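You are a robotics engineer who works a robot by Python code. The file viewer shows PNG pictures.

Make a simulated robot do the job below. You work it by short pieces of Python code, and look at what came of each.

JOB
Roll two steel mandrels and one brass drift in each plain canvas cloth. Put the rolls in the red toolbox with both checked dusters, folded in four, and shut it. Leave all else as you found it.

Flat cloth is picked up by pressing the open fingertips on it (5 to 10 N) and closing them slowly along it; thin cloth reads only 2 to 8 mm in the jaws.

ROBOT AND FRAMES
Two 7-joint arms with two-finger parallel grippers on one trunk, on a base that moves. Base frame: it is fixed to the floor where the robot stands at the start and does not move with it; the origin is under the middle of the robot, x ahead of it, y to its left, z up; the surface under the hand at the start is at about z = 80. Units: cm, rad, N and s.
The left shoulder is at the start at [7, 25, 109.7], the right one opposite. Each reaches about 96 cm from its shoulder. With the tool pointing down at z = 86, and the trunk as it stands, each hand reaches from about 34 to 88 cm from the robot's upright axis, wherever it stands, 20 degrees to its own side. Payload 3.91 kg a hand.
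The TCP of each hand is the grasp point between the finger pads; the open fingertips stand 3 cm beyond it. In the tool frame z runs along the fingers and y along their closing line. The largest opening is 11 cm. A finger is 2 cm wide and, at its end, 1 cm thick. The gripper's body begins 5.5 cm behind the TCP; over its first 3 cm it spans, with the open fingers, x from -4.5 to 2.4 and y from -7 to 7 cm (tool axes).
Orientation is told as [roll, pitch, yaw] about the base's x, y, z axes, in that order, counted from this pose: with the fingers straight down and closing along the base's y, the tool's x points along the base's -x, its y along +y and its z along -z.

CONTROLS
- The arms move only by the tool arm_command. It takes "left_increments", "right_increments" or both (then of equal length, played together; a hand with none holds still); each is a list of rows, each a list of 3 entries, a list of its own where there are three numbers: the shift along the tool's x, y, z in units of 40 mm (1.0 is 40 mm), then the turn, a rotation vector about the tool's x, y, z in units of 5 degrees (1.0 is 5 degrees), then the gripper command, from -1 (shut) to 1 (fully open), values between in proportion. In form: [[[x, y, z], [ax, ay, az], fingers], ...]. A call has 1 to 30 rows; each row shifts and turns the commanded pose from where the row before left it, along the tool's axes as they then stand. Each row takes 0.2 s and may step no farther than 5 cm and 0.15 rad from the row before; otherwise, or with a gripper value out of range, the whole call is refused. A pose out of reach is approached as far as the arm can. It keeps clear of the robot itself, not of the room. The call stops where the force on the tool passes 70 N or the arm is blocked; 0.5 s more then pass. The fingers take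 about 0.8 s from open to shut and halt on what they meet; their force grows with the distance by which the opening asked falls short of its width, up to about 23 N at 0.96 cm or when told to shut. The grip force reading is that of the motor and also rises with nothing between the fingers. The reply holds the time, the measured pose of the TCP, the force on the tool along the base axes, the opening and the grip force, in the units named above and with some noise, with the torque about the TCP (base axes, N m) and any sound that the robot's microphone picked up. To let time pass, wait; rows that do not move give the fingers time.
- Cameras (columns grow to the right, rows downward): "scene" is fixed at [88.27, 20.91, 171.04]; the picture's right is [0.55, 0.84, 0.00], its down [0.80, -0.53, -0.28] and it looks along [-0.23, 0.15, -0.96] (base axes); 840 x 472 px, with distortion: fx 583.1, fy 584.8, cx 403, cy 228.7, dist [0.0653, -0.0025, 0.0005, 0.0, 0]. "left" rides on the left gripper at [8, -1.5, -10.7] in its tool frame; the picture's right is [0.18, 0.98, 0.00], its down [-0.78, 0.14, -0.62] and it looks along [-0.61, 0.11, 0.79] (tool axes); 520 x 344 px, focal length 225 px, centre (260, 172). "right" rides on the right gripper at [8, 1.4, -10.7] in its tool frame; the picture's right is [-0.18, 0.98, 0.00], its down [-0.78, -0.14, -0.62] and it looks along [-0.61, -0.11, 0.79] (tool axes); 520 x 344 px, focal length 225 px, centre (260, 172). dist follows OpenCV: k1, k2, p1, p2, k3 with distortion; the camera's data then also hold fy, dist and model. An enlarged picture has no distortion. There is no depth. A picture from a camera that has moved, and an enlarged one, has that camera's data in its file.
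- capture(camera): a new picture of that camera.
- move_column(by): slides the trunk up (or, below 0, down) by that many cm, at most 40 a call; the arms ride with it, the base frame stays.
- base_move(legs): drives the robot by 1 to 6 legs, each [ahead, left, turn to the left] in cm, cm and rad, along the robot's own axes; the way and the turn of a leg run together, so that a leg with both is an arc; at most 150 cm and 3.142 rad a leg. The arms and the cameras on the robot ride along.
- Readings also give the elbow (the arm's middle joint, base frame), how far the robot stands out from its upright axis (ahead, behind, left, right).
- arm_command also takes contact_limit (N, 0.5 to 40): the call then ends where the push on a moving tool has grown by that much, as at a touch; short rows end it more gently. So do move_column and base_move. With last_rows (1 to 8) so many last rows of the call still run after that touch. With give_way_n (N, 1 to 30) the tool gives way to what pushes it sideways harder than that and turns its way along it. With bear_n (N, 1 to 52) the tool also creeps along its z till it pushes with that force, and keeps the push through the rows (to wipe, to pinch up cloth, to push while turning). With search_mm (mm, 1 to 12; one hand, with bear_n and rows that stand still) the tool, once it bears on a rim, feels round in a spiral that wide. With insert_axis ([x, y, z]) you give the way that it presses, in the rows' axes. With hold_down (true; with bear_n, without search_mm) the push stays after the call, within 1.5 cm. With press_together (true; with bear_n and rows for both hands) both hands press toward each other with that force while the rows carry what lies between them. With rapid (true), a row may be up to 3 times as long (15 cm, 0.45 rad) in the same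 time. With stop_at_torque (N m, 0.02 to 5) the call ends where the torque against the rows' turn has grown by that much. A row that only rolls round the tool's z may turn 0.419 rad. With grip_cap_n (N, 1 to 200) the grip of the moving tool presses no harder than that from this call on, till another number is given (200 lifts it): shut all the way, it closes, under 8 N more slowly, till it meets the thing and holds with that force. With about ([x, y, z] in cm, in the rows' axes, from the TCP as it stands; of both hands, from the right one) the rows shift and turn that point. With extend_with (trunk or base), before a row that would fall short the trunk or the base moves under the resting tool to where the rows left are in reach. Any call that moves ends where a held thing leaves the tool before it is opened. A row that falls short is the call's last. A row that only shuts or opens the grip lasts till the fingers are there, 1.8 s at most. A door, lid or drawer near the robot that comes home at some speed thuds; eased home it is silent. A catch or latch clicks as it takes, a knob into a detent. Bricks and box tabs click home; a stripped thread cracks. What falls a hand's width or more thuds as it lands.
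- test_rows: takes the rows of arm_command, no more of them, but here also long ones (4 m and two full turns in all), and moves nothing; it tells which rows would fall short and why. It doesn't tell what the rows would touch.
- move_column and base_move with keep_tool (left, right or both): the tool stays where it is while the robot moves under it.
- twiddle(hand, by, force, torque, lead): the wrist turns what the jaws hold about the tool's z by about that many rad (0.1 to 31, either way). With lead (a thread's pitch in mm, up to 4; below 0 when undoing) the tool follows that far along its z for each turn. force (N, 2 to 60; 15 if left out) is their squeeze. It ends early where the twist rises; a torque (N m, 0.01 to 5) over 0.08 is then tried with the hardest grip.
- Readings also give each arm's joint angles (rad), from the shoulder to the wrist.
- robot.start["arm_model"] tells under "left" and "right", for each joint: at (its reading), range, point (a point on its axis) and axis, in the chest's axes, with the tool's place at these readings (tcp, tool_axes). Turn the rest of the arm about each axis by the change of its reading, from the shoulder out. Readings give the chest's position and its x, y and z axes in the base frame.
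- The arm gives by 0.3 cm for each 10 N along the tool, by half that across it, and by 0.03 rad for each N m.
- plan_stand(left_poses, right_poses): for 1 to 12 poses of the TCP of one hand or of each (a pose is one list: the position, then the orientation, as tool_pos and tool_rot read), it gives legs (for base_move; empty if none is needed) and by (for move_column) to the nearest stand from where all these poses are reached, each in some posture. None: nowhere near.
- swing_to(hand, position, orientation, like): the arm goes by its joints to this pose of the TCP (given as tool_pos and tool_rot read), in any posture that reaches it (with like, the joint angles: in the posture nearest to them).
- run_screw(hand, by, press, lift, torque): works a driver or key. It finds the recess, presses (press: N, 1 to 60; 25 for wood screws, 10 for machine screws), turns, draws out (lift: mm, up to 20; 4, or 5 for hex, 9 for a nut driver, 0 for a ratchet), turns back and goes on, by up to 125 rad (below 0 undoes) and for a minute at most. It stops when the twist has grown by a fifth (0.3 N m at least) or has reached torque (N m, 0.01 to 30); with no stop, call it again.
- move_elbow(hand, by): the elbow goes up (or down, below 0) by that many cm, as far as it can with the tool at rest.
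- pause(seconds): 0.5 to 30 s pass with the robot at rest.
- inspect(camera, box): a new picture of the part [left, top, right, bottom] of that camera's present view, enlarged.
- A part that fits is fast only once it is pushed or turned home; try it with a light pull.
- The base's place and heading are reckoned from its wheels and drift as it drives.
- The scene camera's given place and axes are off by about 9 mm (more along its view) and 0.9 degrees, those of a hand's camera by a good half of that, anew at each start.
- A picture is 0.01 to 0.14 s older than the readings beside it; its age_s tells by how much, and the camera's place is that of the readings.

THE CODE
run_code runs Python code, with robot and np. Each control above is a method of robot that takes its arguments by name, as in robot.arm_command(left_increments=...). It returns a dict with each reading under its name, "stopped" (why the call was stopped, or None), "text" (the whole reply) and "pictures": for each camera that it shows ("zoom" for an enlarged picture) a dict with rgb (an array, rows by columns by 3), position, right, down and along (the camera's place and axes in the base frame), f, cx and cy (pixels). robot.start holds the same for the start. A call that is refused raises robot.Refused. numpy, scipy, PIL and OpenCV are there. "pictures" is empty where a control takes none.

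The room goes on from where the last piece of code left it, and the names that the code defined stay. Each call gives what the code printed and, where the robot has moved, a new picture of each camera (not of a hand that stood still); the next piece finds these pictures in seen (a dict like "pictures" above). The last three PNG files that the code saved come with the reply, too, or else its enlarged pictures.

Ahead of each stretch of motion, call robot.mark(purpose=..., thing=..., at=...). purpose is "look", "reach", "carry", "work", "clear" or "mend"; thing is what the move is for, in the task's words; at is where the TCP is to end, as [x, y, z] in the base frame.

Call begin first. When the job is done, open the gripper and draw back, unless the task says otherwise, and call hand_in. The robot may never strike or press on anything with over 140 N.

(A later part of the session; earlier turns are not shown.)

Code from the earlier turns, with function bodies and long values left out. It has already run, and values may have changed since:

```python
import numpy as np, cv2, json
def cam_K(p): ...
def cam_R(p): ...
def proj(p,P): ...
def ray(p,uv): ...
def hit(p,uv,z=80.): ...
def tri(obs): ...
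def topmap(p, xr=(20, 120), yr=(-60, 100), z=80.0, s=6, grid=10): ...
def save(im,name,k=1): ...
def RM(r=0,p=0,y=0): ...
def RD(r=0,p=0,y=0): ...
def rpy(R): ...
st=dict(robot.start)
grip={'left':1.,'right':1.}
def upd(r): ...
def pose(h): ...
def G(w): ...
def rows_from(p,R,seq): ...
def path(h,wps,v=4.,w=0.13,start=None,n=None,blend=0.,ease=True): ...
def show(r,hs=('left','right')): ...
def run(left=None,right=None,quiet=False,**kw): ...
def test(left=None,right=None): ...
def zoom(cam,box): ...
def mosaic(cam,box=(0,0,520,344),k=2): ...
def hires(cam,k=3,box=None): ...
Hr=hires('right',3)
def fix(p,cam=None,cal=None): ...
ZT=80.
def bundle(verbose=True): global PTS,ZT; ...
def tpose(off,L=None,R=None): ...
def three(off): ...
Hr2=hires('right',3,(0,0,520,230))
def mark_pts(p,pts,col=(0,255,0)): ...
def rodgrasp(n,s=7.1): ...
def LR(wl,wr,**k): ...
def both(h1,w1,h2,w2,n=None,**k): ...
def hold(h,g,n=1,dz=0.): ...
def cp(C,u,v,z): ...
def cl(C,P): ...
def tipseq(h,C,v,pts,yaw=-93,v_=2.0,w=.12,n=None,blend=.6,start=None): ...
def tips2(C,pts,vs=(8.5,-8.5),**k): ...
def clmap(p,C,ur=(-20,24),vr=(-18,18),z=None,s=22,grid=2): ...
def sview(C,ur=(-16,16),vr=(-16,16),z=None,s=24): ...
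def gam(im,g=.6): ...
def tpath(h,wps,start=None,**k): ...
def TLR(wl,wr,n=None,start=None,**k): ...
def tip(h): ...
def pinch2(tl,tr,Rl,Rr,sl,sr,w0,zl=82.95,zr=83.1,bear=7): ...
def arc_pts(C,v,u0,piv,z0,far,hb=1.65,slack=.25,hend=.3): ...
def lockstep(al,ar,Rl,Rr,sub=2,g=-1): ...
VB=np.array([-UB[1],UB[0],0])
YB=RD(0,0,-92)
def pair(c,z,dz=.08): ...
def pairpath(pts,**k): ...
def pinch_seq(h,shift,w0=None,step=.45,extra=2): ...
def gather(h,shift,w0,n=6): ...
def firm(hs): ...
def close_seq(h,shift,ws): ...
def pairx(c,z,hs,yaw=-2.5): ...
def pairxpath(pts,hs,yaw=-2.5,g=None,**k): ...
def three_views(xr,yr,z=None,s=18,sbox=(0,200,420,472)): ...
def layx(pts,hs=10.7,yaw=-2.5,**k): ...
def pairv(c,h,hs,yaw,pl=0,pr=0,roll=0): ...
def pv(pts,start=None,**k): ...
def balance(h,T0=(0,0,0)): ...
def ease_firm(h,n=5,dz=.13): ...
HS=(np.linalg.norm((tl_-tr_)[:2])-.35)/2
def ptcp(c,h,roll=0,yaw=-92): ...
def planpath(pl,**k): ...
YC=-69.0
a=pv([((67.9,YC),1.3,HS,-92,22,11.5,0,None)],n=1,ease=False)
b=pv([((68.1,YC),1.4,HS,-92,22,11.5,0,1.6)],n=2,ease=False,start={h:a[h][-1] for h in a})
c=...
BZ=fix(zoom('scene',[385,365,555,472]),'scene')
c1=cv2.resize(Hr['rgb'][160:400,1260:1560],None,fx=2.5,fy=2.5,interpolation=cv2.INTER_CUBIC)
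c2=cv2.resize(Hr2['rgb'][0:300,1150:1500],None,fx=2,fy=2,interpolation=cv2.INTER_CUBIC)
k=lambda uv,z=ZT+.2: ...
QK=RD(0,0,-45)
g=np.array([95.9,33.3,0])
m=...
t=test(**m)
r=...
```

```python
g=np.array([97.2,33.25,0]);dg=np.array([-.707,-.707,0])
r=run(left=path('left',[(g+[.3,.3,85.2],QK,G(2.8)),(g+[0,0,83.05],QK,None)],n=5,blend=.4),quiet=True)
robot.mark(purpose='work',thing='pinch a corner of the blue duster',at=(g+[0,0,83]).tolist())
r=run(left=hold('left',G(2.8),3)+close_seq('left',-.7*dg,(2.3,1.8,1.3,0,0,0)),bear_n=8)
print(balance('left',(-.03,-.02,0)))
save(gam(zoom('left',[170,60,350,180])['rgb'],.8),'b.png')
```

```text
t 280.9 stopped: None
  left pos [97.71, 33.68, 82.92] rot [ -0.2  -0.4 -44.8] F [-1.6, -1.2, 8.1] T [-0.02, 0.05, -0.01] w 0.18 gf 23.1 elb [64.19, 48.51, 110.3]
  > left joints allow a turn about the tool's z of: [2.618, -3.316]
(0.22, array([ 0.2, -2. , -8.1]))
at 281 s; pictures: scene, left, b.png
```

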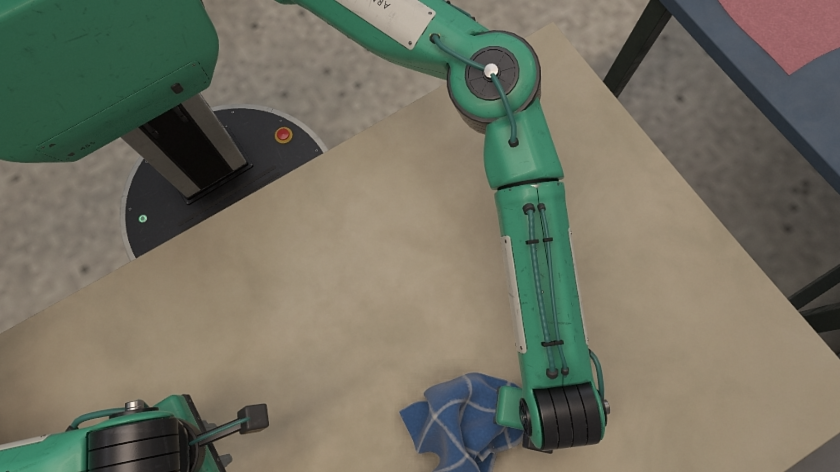

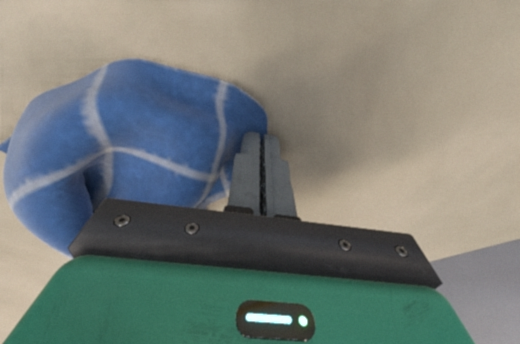

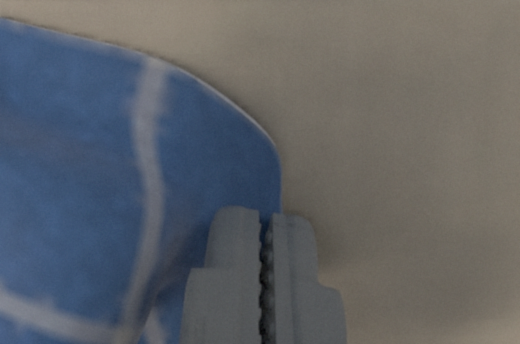

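```python
sq=path('left',[([97,36,85.5],RD(0,0,-35),None),([92,42,86.5],RD(0,0,-5),None),([83,46,86],RD(0,0,25),None),([75,45.5,85.5],RD(0,0,45),None)],v=2.5,blend=1)
t=test(left=sq)
if 'every row' in t['text']:
    robot.mark(purpose='work',thing='spread out the blue duster',at=[75,45.5,85.5])
    r=run(left=sq)
    BZ=fix(zoom('scene',[340,240,640,472]),'scene')
    save(gam(topmap(BZ,(68,104),(10,52),z=ZT+.2,s=24,grid=2),.8),'a.png')
```

```text
TEST 14 rows: every row is in reach
t 284.5 stopped: None
  left pos [74.97, 45.75, 85.02] rot [ 0.2 -0.3 44.6] F [-0.1, 0.7, -0.7] T [-0.09, -0.03, -0.04] w 0.16 gf 22.6 elb [47.89, 68.69, 115.6]
  > left joints allow a turn about the tool's z of: [4.538, -1.396]
at 285 s; pictures: scene, left, a.png
```

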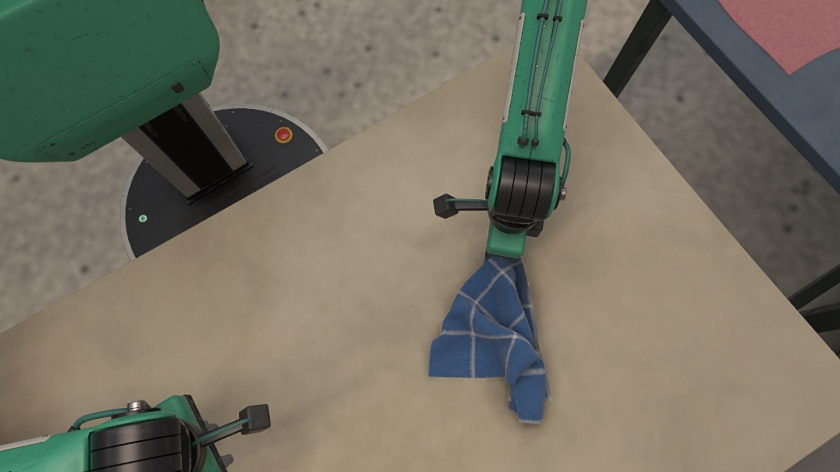

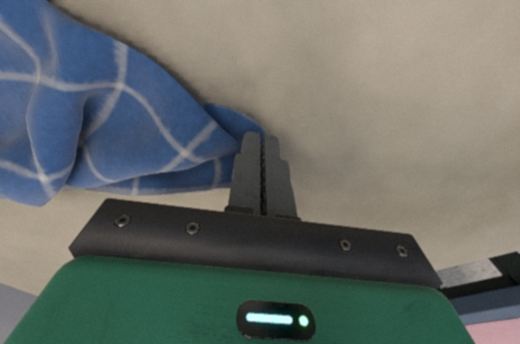

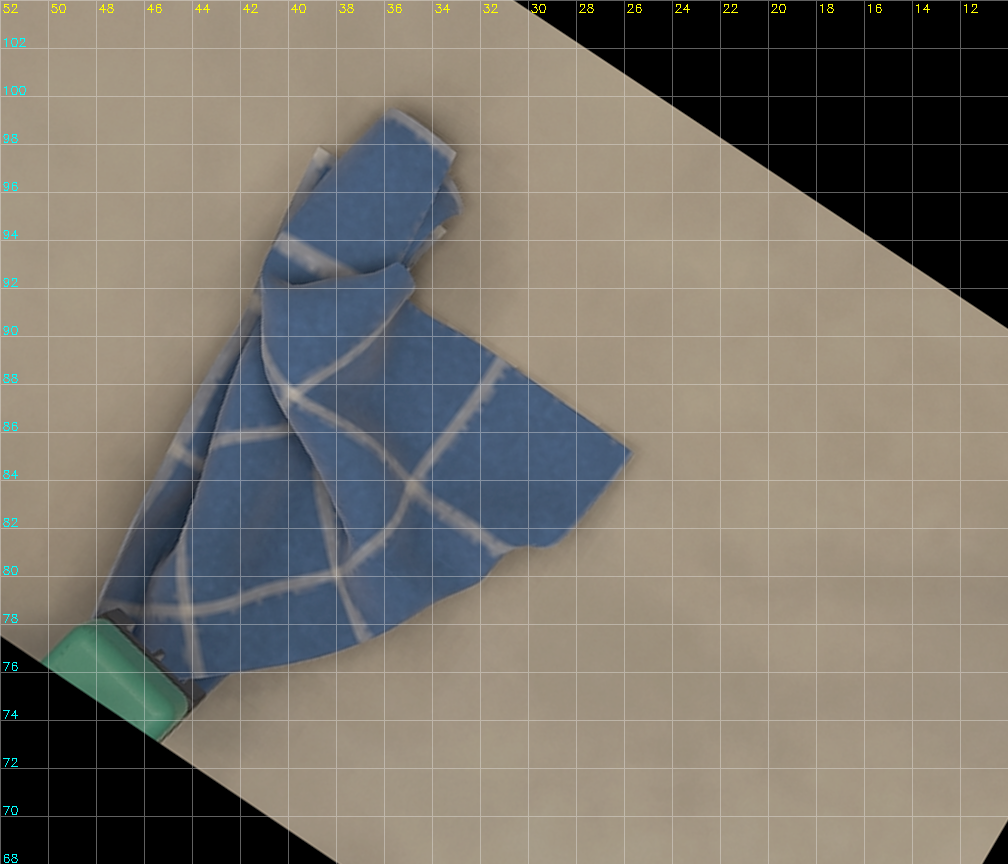

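```python
QJ=RD(0,0,5);g=np.array([85.25,27.5,0])
sq=path('right',[([83,20,92],RD(0,0,-15),None),(g+[0,-.5,89],QJ,None),(g+[0,0,86],QJ,None)],blend=1)
t=test(right=sq)
if 'every row' in t['text']:
    robot.mark(purpose='reach',thing='second corner of the blue duster',at=(g+[0,0,83]).tolist())
    r=run(right=sq)
    save(gam(topmap(fix(zoom('right',[130,10,390,182]),'right'),(78,94),(19,37),z=ZT+.2,s=36,grid=1),.8),'a.png')
```

```text
TEST 15 rows: every row is in reach
t 288.6 stopped: None
  right pos [85.11, 27.31, 85.86] rot [-0.3  0.   5.3] F [2.4, 0.4, 0.0] T [-0.09, 0.32, -0.06] w 3.06 gf 0.1 elb [64.5, -3.9, 106.1]
  > right joints allow a turn about the tool's z of: [5.236, -0.698]
at 289 s; pictures: scene, right, a.png
```

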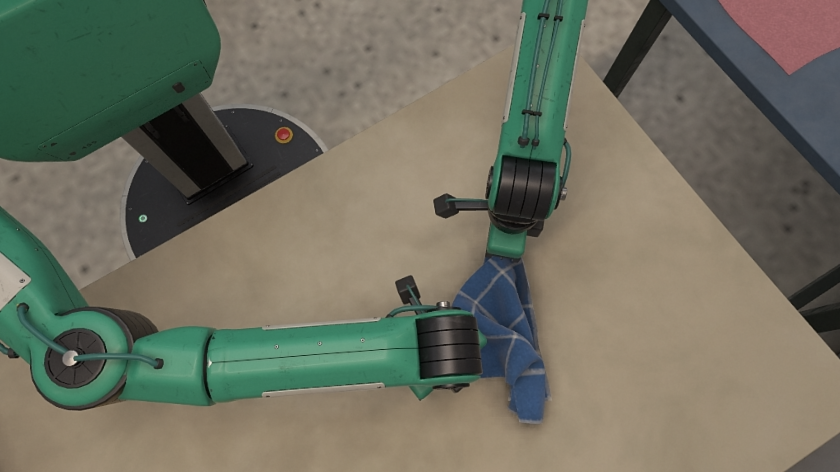

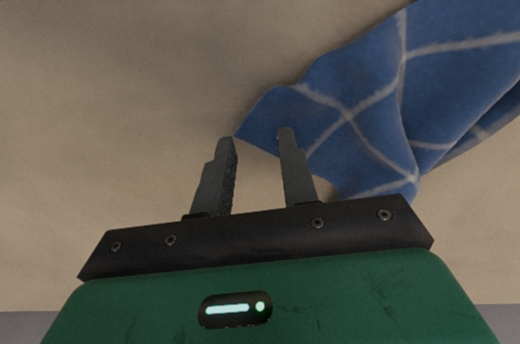

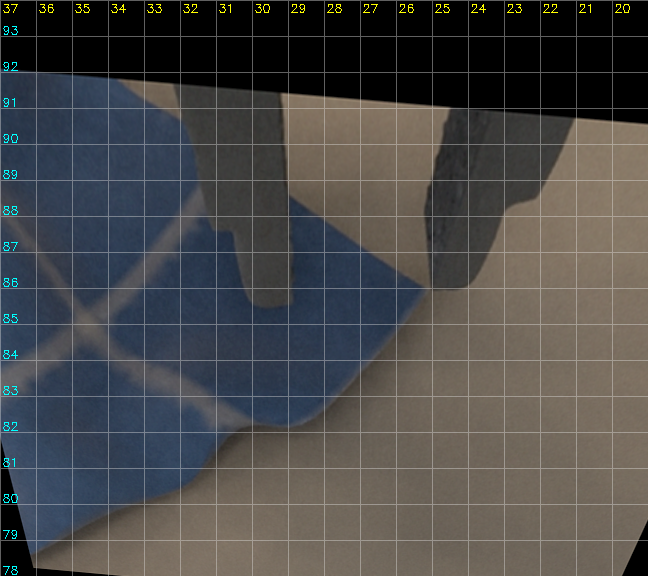

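```python
g=np.array([85.65,27.8,0])
r=run(right=path('right',[(g+[0,0,83.2],QJ,G(3.))],n=3),quiet=True)
robot.mark(purpose='work',thing='pinch the second corner of the blue duster',at=(g+[0,0,83]).tolist())
r=run(right=hold('right',G(3.),3)+close_seq('right',[0,.7,0],(2.45,1.9,1.35,0,0,0)),bear_n=8)
if st['right_gripper_width']>.12:
    QA=RD(0,0,43);QB=RD(0,0,-47)
    m=LR([([78,44,92],RD(0,0,50),-1),([84,36,102],QA,None),([87.5,31,110.5],QA,None)],[([85.5,24,92],RD(0,0,-15),-1),([85,14.2,102.2],RD(0,0,-40),None),([86.8,9,110.7],QB,None)],v=2.5,blend=1)
    if st['right_finger_force']<15: m['right'][0]=(m['right'][0][0],m['right'][0][1],G(.33))
    print([round(float(np.linalg.norm(a[0]-b[0])),1) for a,b in zip(m['left'],m['right'])])
    t=test(**m)
    if 'every row' in t['text']:
        robot.mark(purpose='work',thing='spread out the blue duster',at=[87.5,31,110.5])
        r=run(**m)
```

```text
t 291.9 stopped: None
  right pos [85.69, 28.48, 83.16] rot [0.1 0.1 4.8] F [2.3, -1.9, 9.4] T [-0.12, 0.34, -0.07] w 0.23 gf 23.0 elb [63.7, -1.7, 104.81]
  > right joints allow a turn about the tool's z of: [5.236, -0.698]
[20.4, 20.5, 20.6, 20.5, 20.4, 20.4, 20.5, 20.7, 20.9, 21.2, 21.5, 21.6, 21.8, 21.9, 22.0]
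TEST 15 rows: every row is in reach
t 295.4 stopped: None
  left pos [87.68, 31.12, 110.52] rot [-0.1  0.  43.4] F [-0.4, 0.7, -1.4] T [-0.11, -0.06, -0.04] w 0.16 gf 23.2 elb [57.81, 53.63, 126.32]
  right pos [86.78, 9.06, 110.4] rot [  0.   -0.2 -46.8] F [1.3, 0.0, -0.4] T [0.0, 0.17, -0.03] w 0.18 gf 23.3 elb [64.31, -19.5, 120.51]
  > left joints allow a turn about the tool's z of: [4.538, -1.745]
  > right joints allow a turn about the tool's z of: [4.712, -1.571]
at 295 s; pictures: scene, right, left
```

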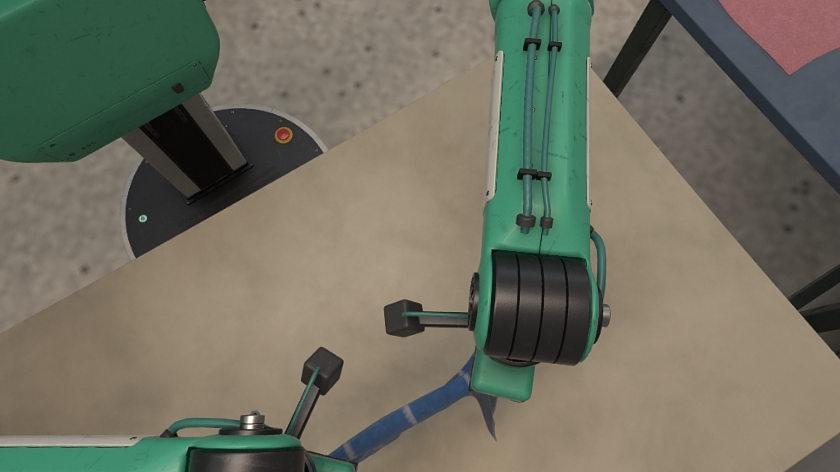

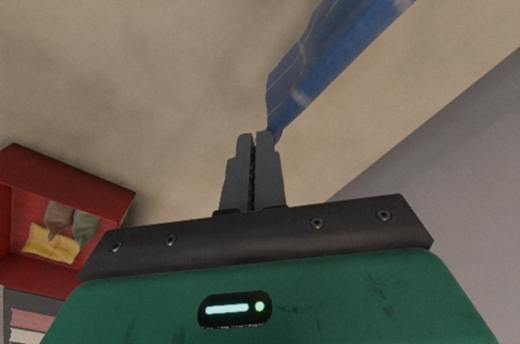

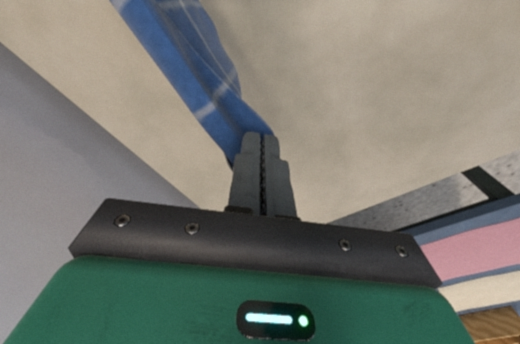

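```python
save(gam(zoom('scene',[320,340,520,472])['rgb'],.7),'a.png')
save(gam(np.hstack([zoom('left',[90,0,330,180])['rgb'],zoom('right',[220,0,440,160])['rgb']]),.7),'b.png',1.3)
```

```text
at 296 s; pictures: a.png, b.png
```

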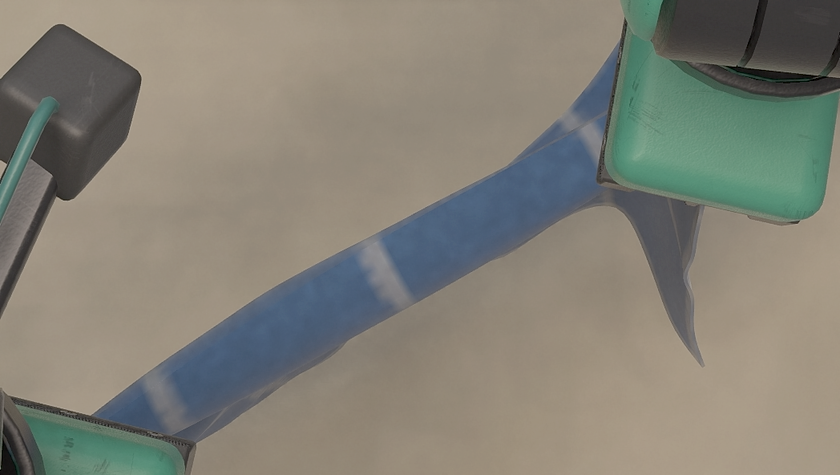

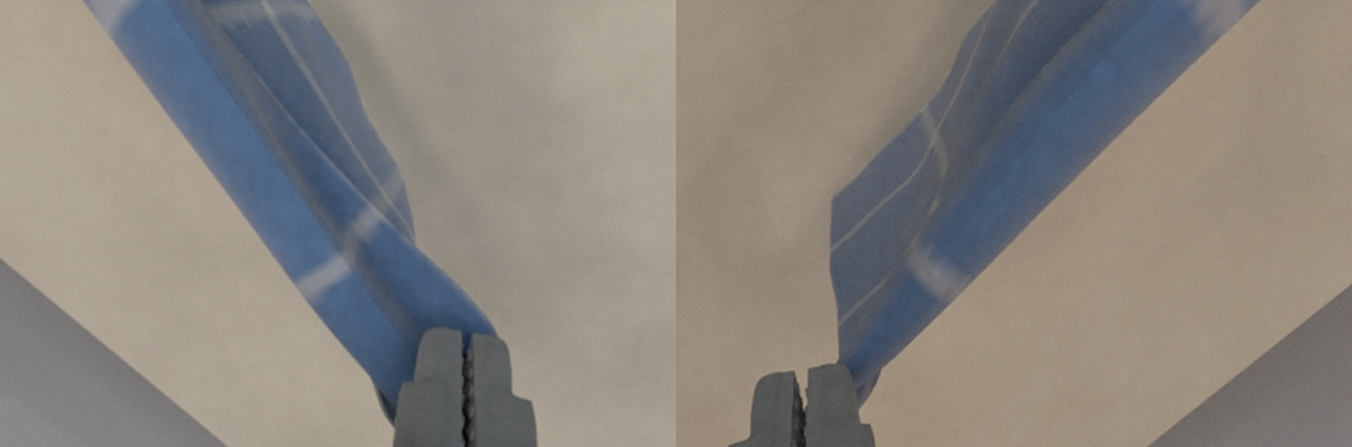

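```python
def lay_y(pts,hs=11.1,**k):
    L=[];R=[]
    for x,y,h in pts:
        c=np.array([x,y,83.+h]);L.append((c+hs*VB,QA,None));R.append((c-hs*VB+[0,0,.1],QB,None))
    return LR(L,R,**k)
m=lay_y([(83,20,24.3),(76,20,19.3),(69,20,13.3),(62,20,6.7),(57.5,20,2.3),(55.8,20,.8)],v=2.4,blend=.7)
t=test(**m)
if 'every row' in t['text']:
    robot.mark(purpose='work',thing='lay the blue duster flat',at=m['left'][-1][0].tolist())
    r=run(**m)
    BZ=fix(zoom('scene',[170,150,520,440]),'scene')
    save(gam(topmap(BZ,(46,88),(0,42),z=ZT+.2,s=20,grid=2),.8),'a.png')
    save(gam(np.hstack([zoom('left',[130,20,390,192])['rgb'],zoom('right',[130,20,390,192])['rgb']]),.7),'b.png')
```

```text
TEST 19 rows: every row is in reach
t 298.0 stopped: stopped in row 7 (right hand): the held thing left the tool; the commanded pose is now the measured one
  left pos [77.31, 31.11, 103.08] rot [-0.1  0.  42.9] F [0.0, 0.5, -0.9] T [-0.05, 0.0, -0.03] w 0.16 gf 23.2 elb [53.89, 60.11, 124.59]
  right pos [76.4, 8.98, 103.03] rot [  0.    0.1 -47.3] F [1.4, 0.0, 0.1] T [-0.02, 0.19, -0.02] w 0.0 gf 17.3 elb [63.8, -25.7, 116.8]
  > left joints allow a turn about the tool's z of: [4.712, -1.571]
  > right joints allow a turn about the tool's z of: [4.538, -1.92]
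  > stopped in row 7 (right hand): the held thing left the tool; the commanded pose is now the measured one
at 299 s; pictures: scene, right, left, a.png, b.png
```

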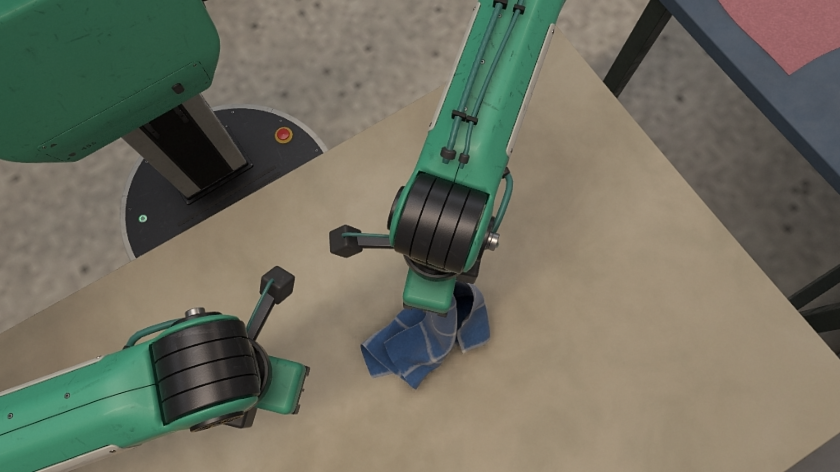

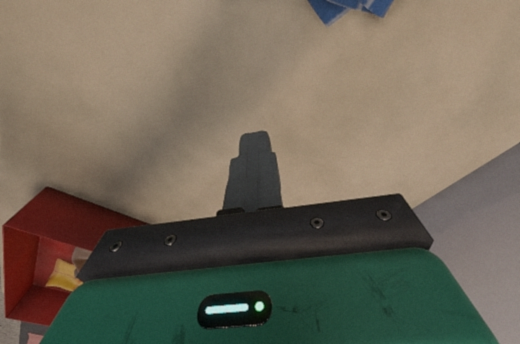

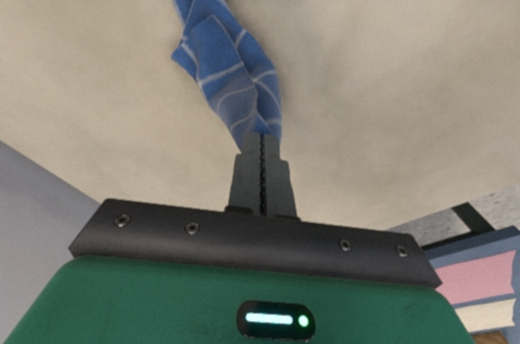

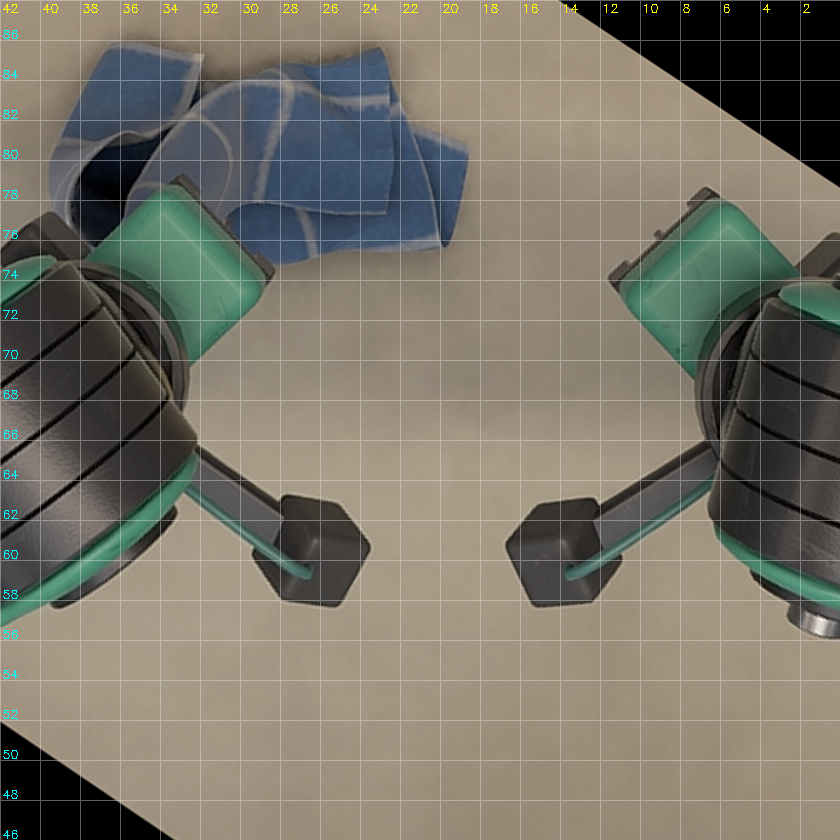

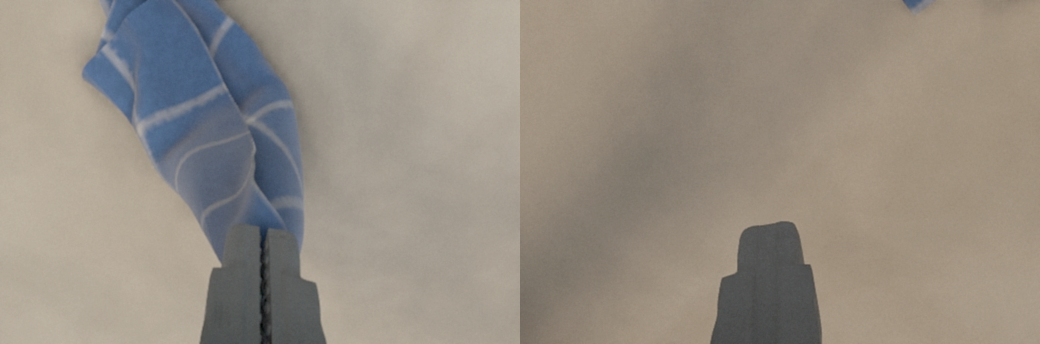

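```python
m=LR([([71,38,96],QA,-1),([63,45,88],QA,None),([59.5,47,85.5],QA,None)],[([75,12,98],RD(0,0,-35),G(3.8)),([73,16,94],RD(0,0,-20),None)],v=2.3,blend=1)
t=test(**m)
if 'every row' in t['text']:
    robot.mark(purpose='mend',thing='blue duster: corner slid out of the right hand',at=[59.5,47,85.5])
    r=run(**m)
    BZ=fix(zoom('scene',[300,170,560,420]),'scene')
    save(gam(topmap(BZ,(54,90),(14,52),z=ZT+.3,s=24,grid=2),.8),'a.png')
```

```text
TEST 14 rows: every row is in reach
t 302.8 stopped: None
  left pos [59.52, 46.97, 85.47] rot [-0.2  0.3 42.9] F [-0.1, 0.7, -0.9] T [-0.08, -0.03, -0.03] w 0.16 gf 23.0 elb [35.4, 74.4, 111.71]
  right pos [73.04, 16.04, 93.98] rot [ -0.1  -0.1 -20.1] F [1.9, -0.1, -0.1] T [-0.01, 0.26, -0.04] w 3.82 gf 0.1 elb [65.6, -20.5, 111.89]
  > left joints allow a turn about the tool's z of: [4.538, -1.222]
  > right joints allow a turn about the tool's z of: [4.363, -1.571]
at 303 s; pictures: scene, right, left, a.png
```

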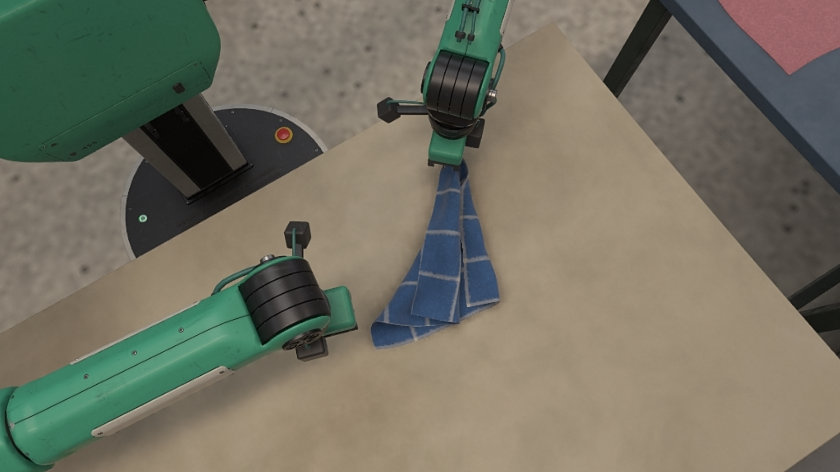

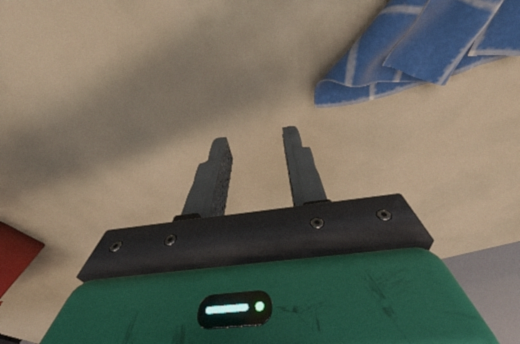

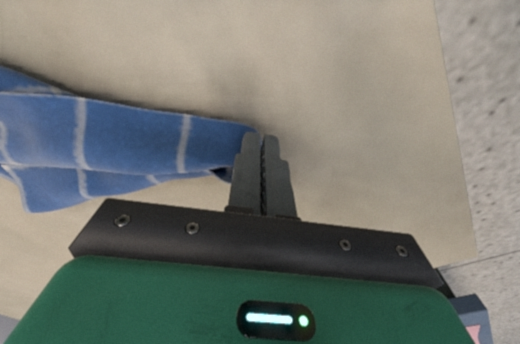

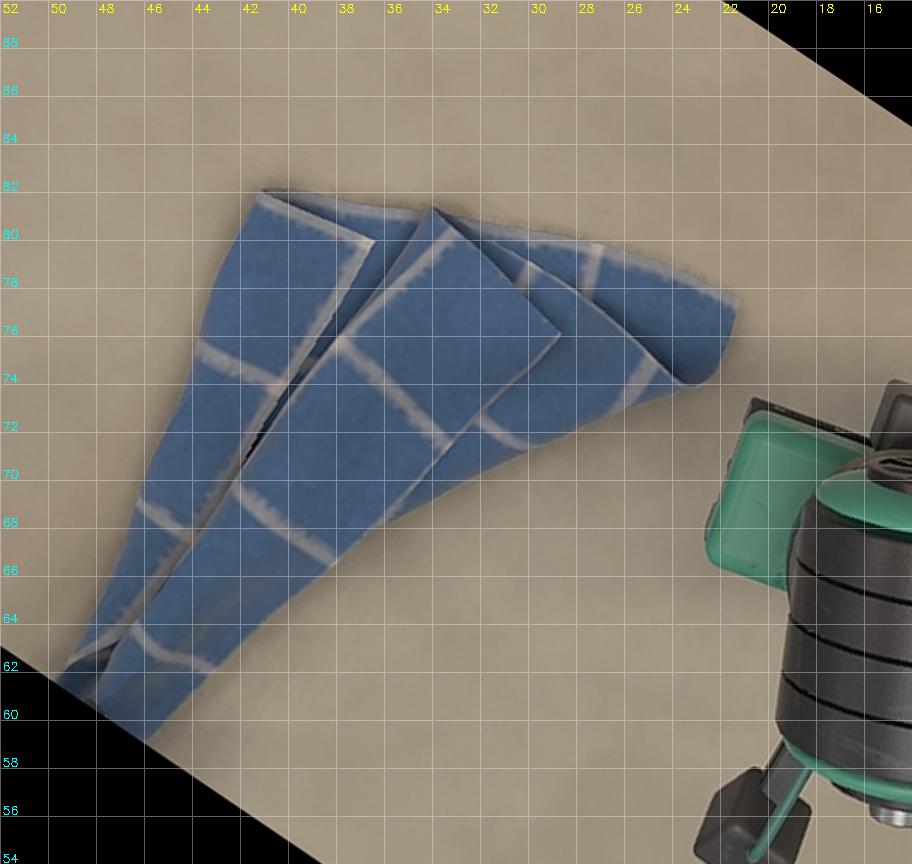

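```python
QJ=RD(0,0,0);g=np.array([76.7,31.6,0])
sq=path('right',[(g+[-.5,-2,90],QJ,G(3.4)),(g+[0,0,86],QJ,None)],blend=.8,v=3)
t=test(right=sq)
if 'every row' in t['text']:
    r=run(right=sq)
    save(gam(topmap(fix(zoom('right',[130,10,390,182]),'right'),(69,85),(22,40),z=ZT+.5,s=36,grid=1),.8),'a.png')
```

```text
TEST 8 rows: every row is in reach
t 304.7 stopped: None
  right pos [76.75, 31.6, 86.03] rot [ 0.3  0.3 -0.1] F [2.5, 0.2, -0.3] T [-0.06, 0.34, -0.06] w 3.53 gf 0.1 elb [64.61, -3.79, 107.4]
  > right joints allow a turn about the tool's z of: [4.887, -1.047]
at 305 s; pictures: scene, right, a.png
```

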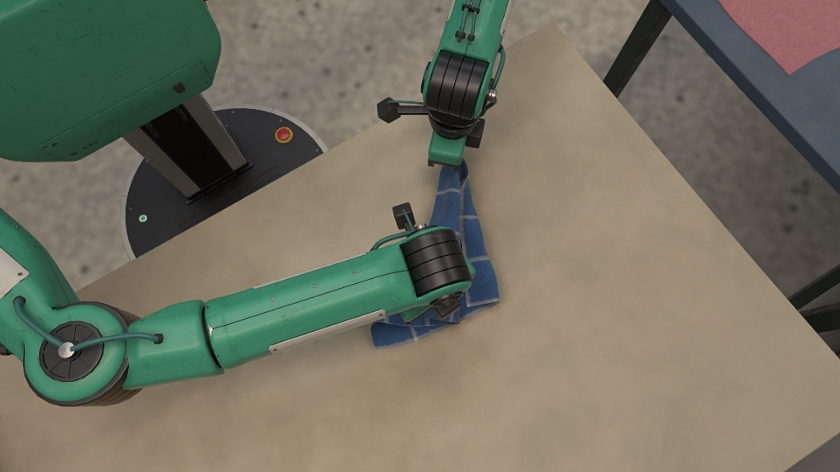

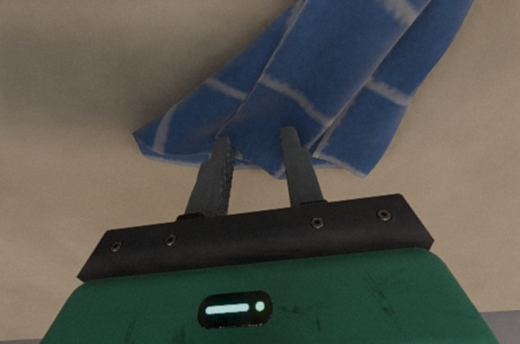

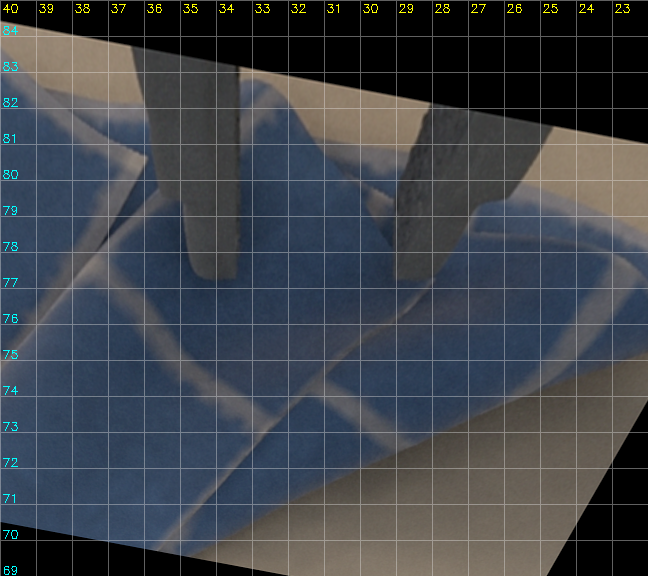

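```python
print(pose('left'),pose('right'))
for c in ['scene','left','right']:
    p=robot.capture(camera=c)['pictures'][c]
    save(p['rgb'],c+'_now.png')
```

```text
(array([59.53, 46.96, 85.46]), array([[-7.32360987e-01, -6.80915931e-01, -9.38186497e-04],
       [-6.80898219e-01,  7.32350665e-01, -6.33396499e-03],
       [ 4.99997917e-03, -3.99993933e-03, -9.99979500e-01]])) (array([76.75, 31.6 , 86.03]), array([[-0.9999855 ,  0.00202497, -0.00498991],
       [ 0.00199997,  0.99998545,  0.00500997],
       [ 0.00499998,  0.00499992, -0.999975  ]]))
at 305 s; pictures: scene_now.png, left_now.png, right_now.png
```

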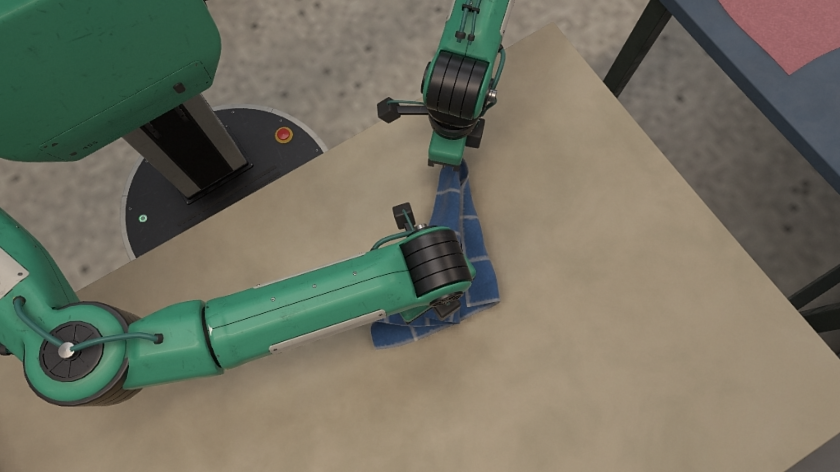

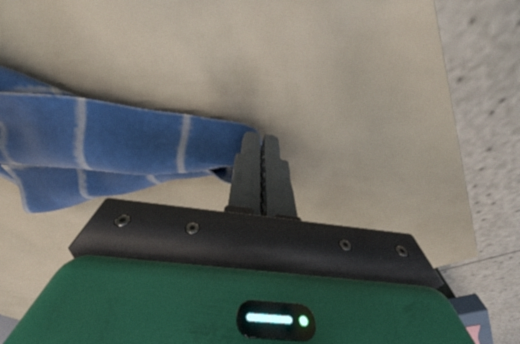

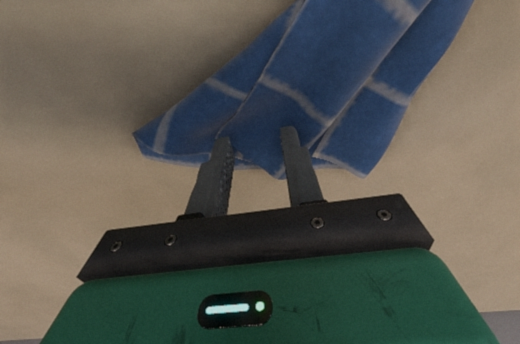

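```python
p=fix(hires('right',3,(100,0,480,230)))
save(gam(p['rgb']),'a.png')
save(gam(topmap(p,(62,92),(18,46),z=ZT+1.2,s=28,grid=2)),'b.png')
s=fix(hires('scene',4,(360,240,520,360)))
save(gam(s['rgb']),'c.png')
```

```text
at 305 s; pictures: a.png, b.png, c.png
```

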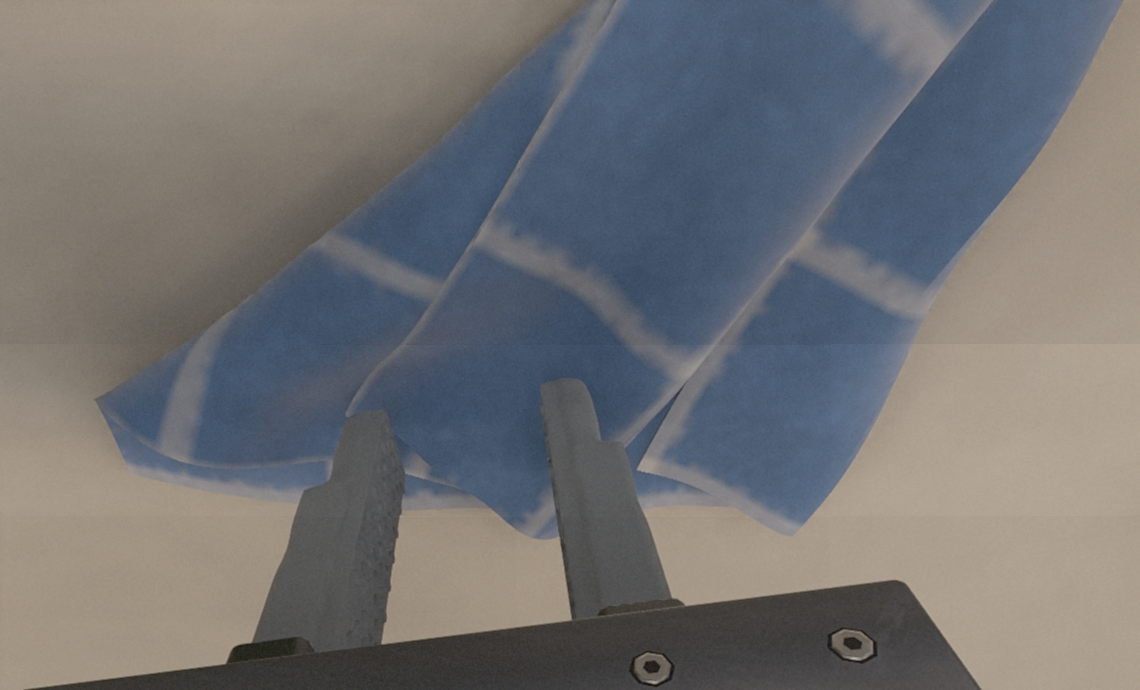

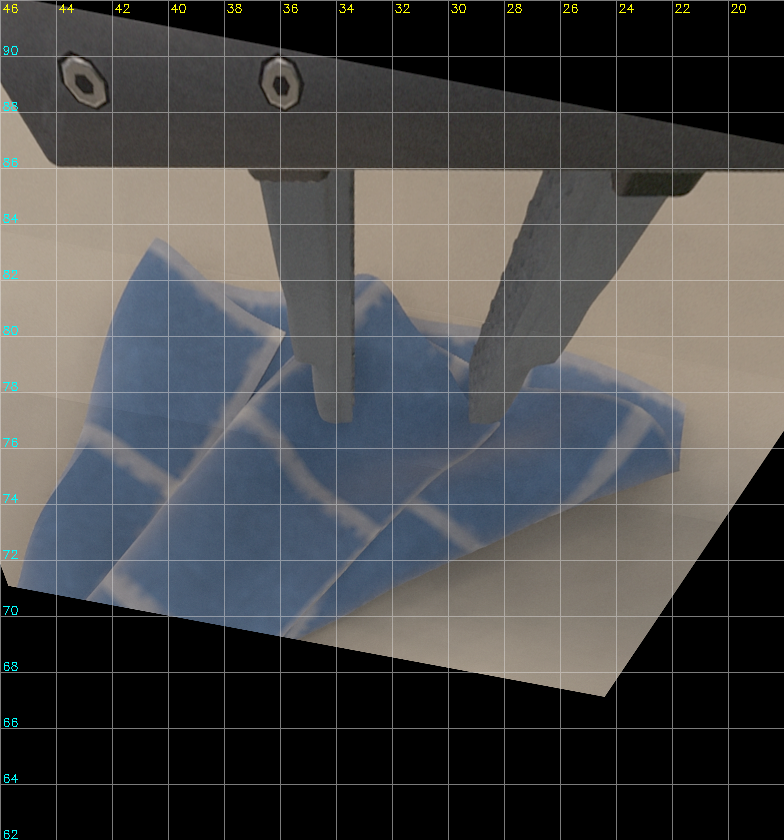

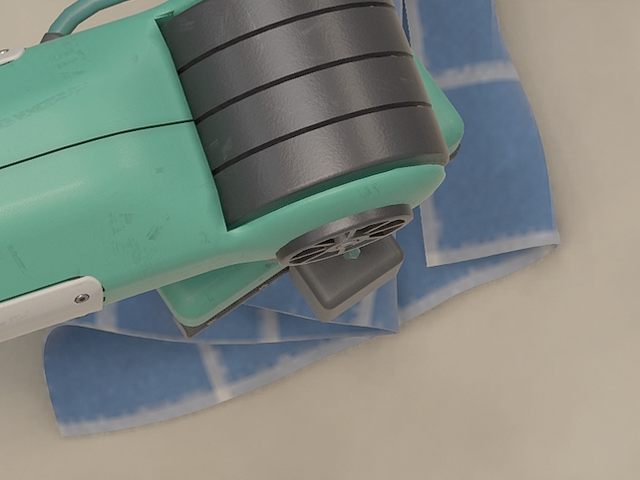

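```python
robot.mark(purpose='reach',thing='corner of the blue checked duster',at=[76.8,31.9,83.5])
r=run(right=path('right',[((76.8,31.5,83.9),RD(0,0,0),G(3.4))],v=1.5),quiet=True)
show(r,['right'])
r=run(right=hold('right',G(3.4),3)+close_seq('right',[0,.7,0],(2.8,2.2,1.6,1.2,0,0,0)),bear_n=6)
```

```text
t 306.0 stopped: None
  right pos [76.8, 31.53, 83.86] rot [-0.2  0.1  0. ] F [2.3, 0.3, -0.2] T [-0.08, 0.32, -0.06] w 2.43 gf 0.1 elb [64.51, -3.61, 106.31]
  > right joints allow a turn about the tool's z of: [4.887, -1.047]
t 308.9 stopped: None
  right pos [76.76, 32.14, 83.29] rot [-0.5 -0.3  0.4] F [2.1, -1.0, 5.9] T [-0.16, 0.26, -0.07] w 0.0 gf 18.2 elb [64.21, -2.79, 106.01]
  > right joints allow a turn about the tool's z of: [4.887, -1.047]
at 309 s; pictures: scene, right
```

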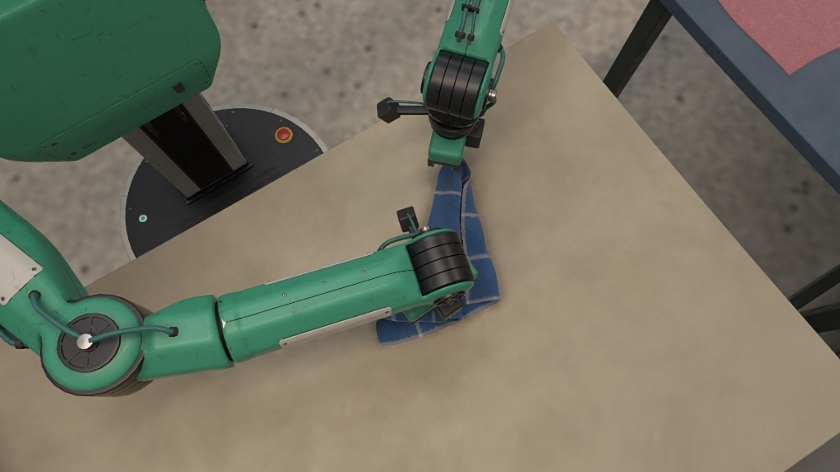

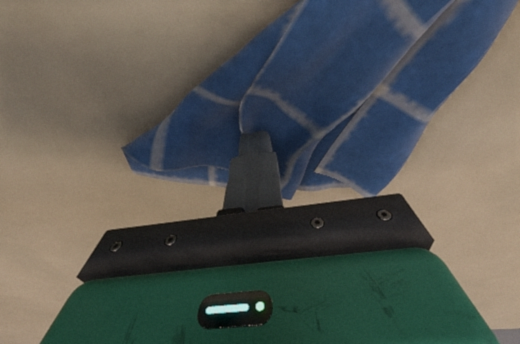

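```python
p=fix(hires('right',4,(160,40,400,230)))
save(gam(p['rgb']),'a.png')
r=robot.capture(camera='right');print(r['text'][:900])
print(grip,G(3.4))
print({k:v for k,v in st.items() if 'right' in k and ('open' in k or 'grip' in k or 'width' in k)})
```

```text
taken
{'left': -1.0, 'right': -1.0} -0.38181818181818183
{'right_gripper_width': 0.0}
at 309 s; pictures: a.png
```

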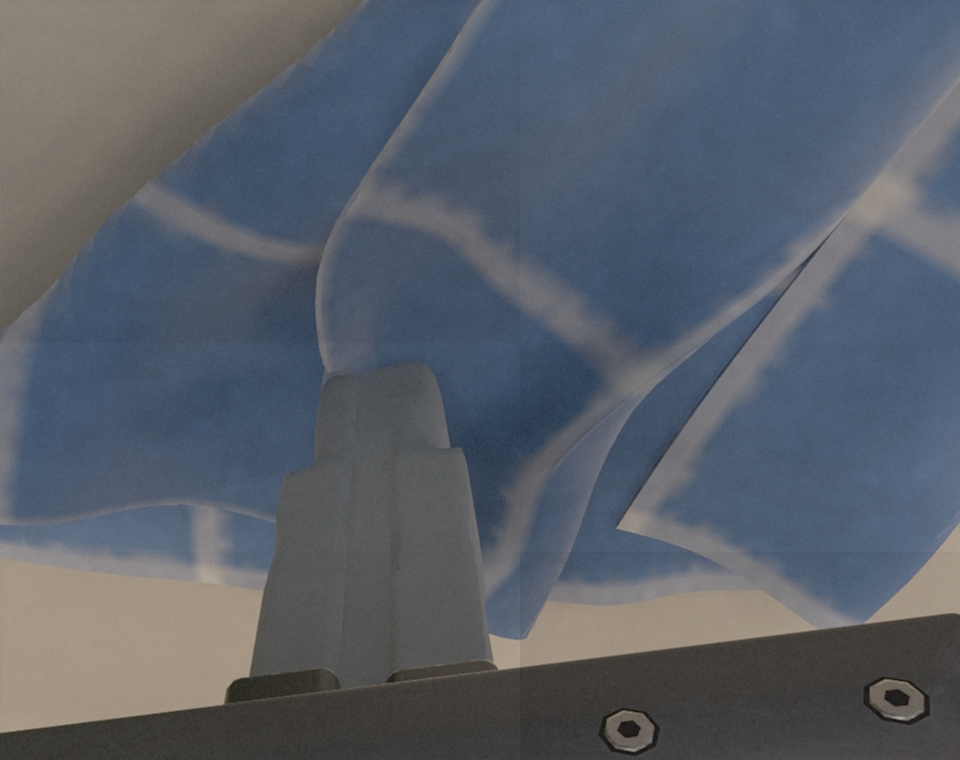

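```python
robot.mark(purpose='mend',thing='corner of the blue checked duster',at=[76.8,32.2,86])
p,R=pose('right');Q=RD(0,0,0)
r=run(right=[(p+[0,0,.6],Q,-1),(p+[0,0,1.5],Q,G(1.5)),(p+[0,0,2.3],Q,G(3.8)),(p+[0,0,2.7],Q,G(3.8))])
p=fix(hires('right',3,(100,0,480,230)))
save(gam(p['rgb']),'a.png')
save(gam(topmap(p,(62,92),(18,46),z=ZT+1.2,s=28,grid=2)),'b.png')
pl=fix(hires('left',3,(0,20,300,240)));save(gam(pl['rgb']),'c.png')
```

```text
t 310.2 stopped: None
  right pos [76.79, 32.21, 85.78] rot [ 0.3  0.4 -0.2] F [2.3, 0.2, -0.2] T [-0.07, 0.31, -0.06] w 3.82 gf 0.1 elb [64.41, -3.09, 107.22]
  > right joints allow a turn about the tool's z of: [4.887, -1.047]
at 310 s; pictures: scene, right, a.png, b.png, c.png
```

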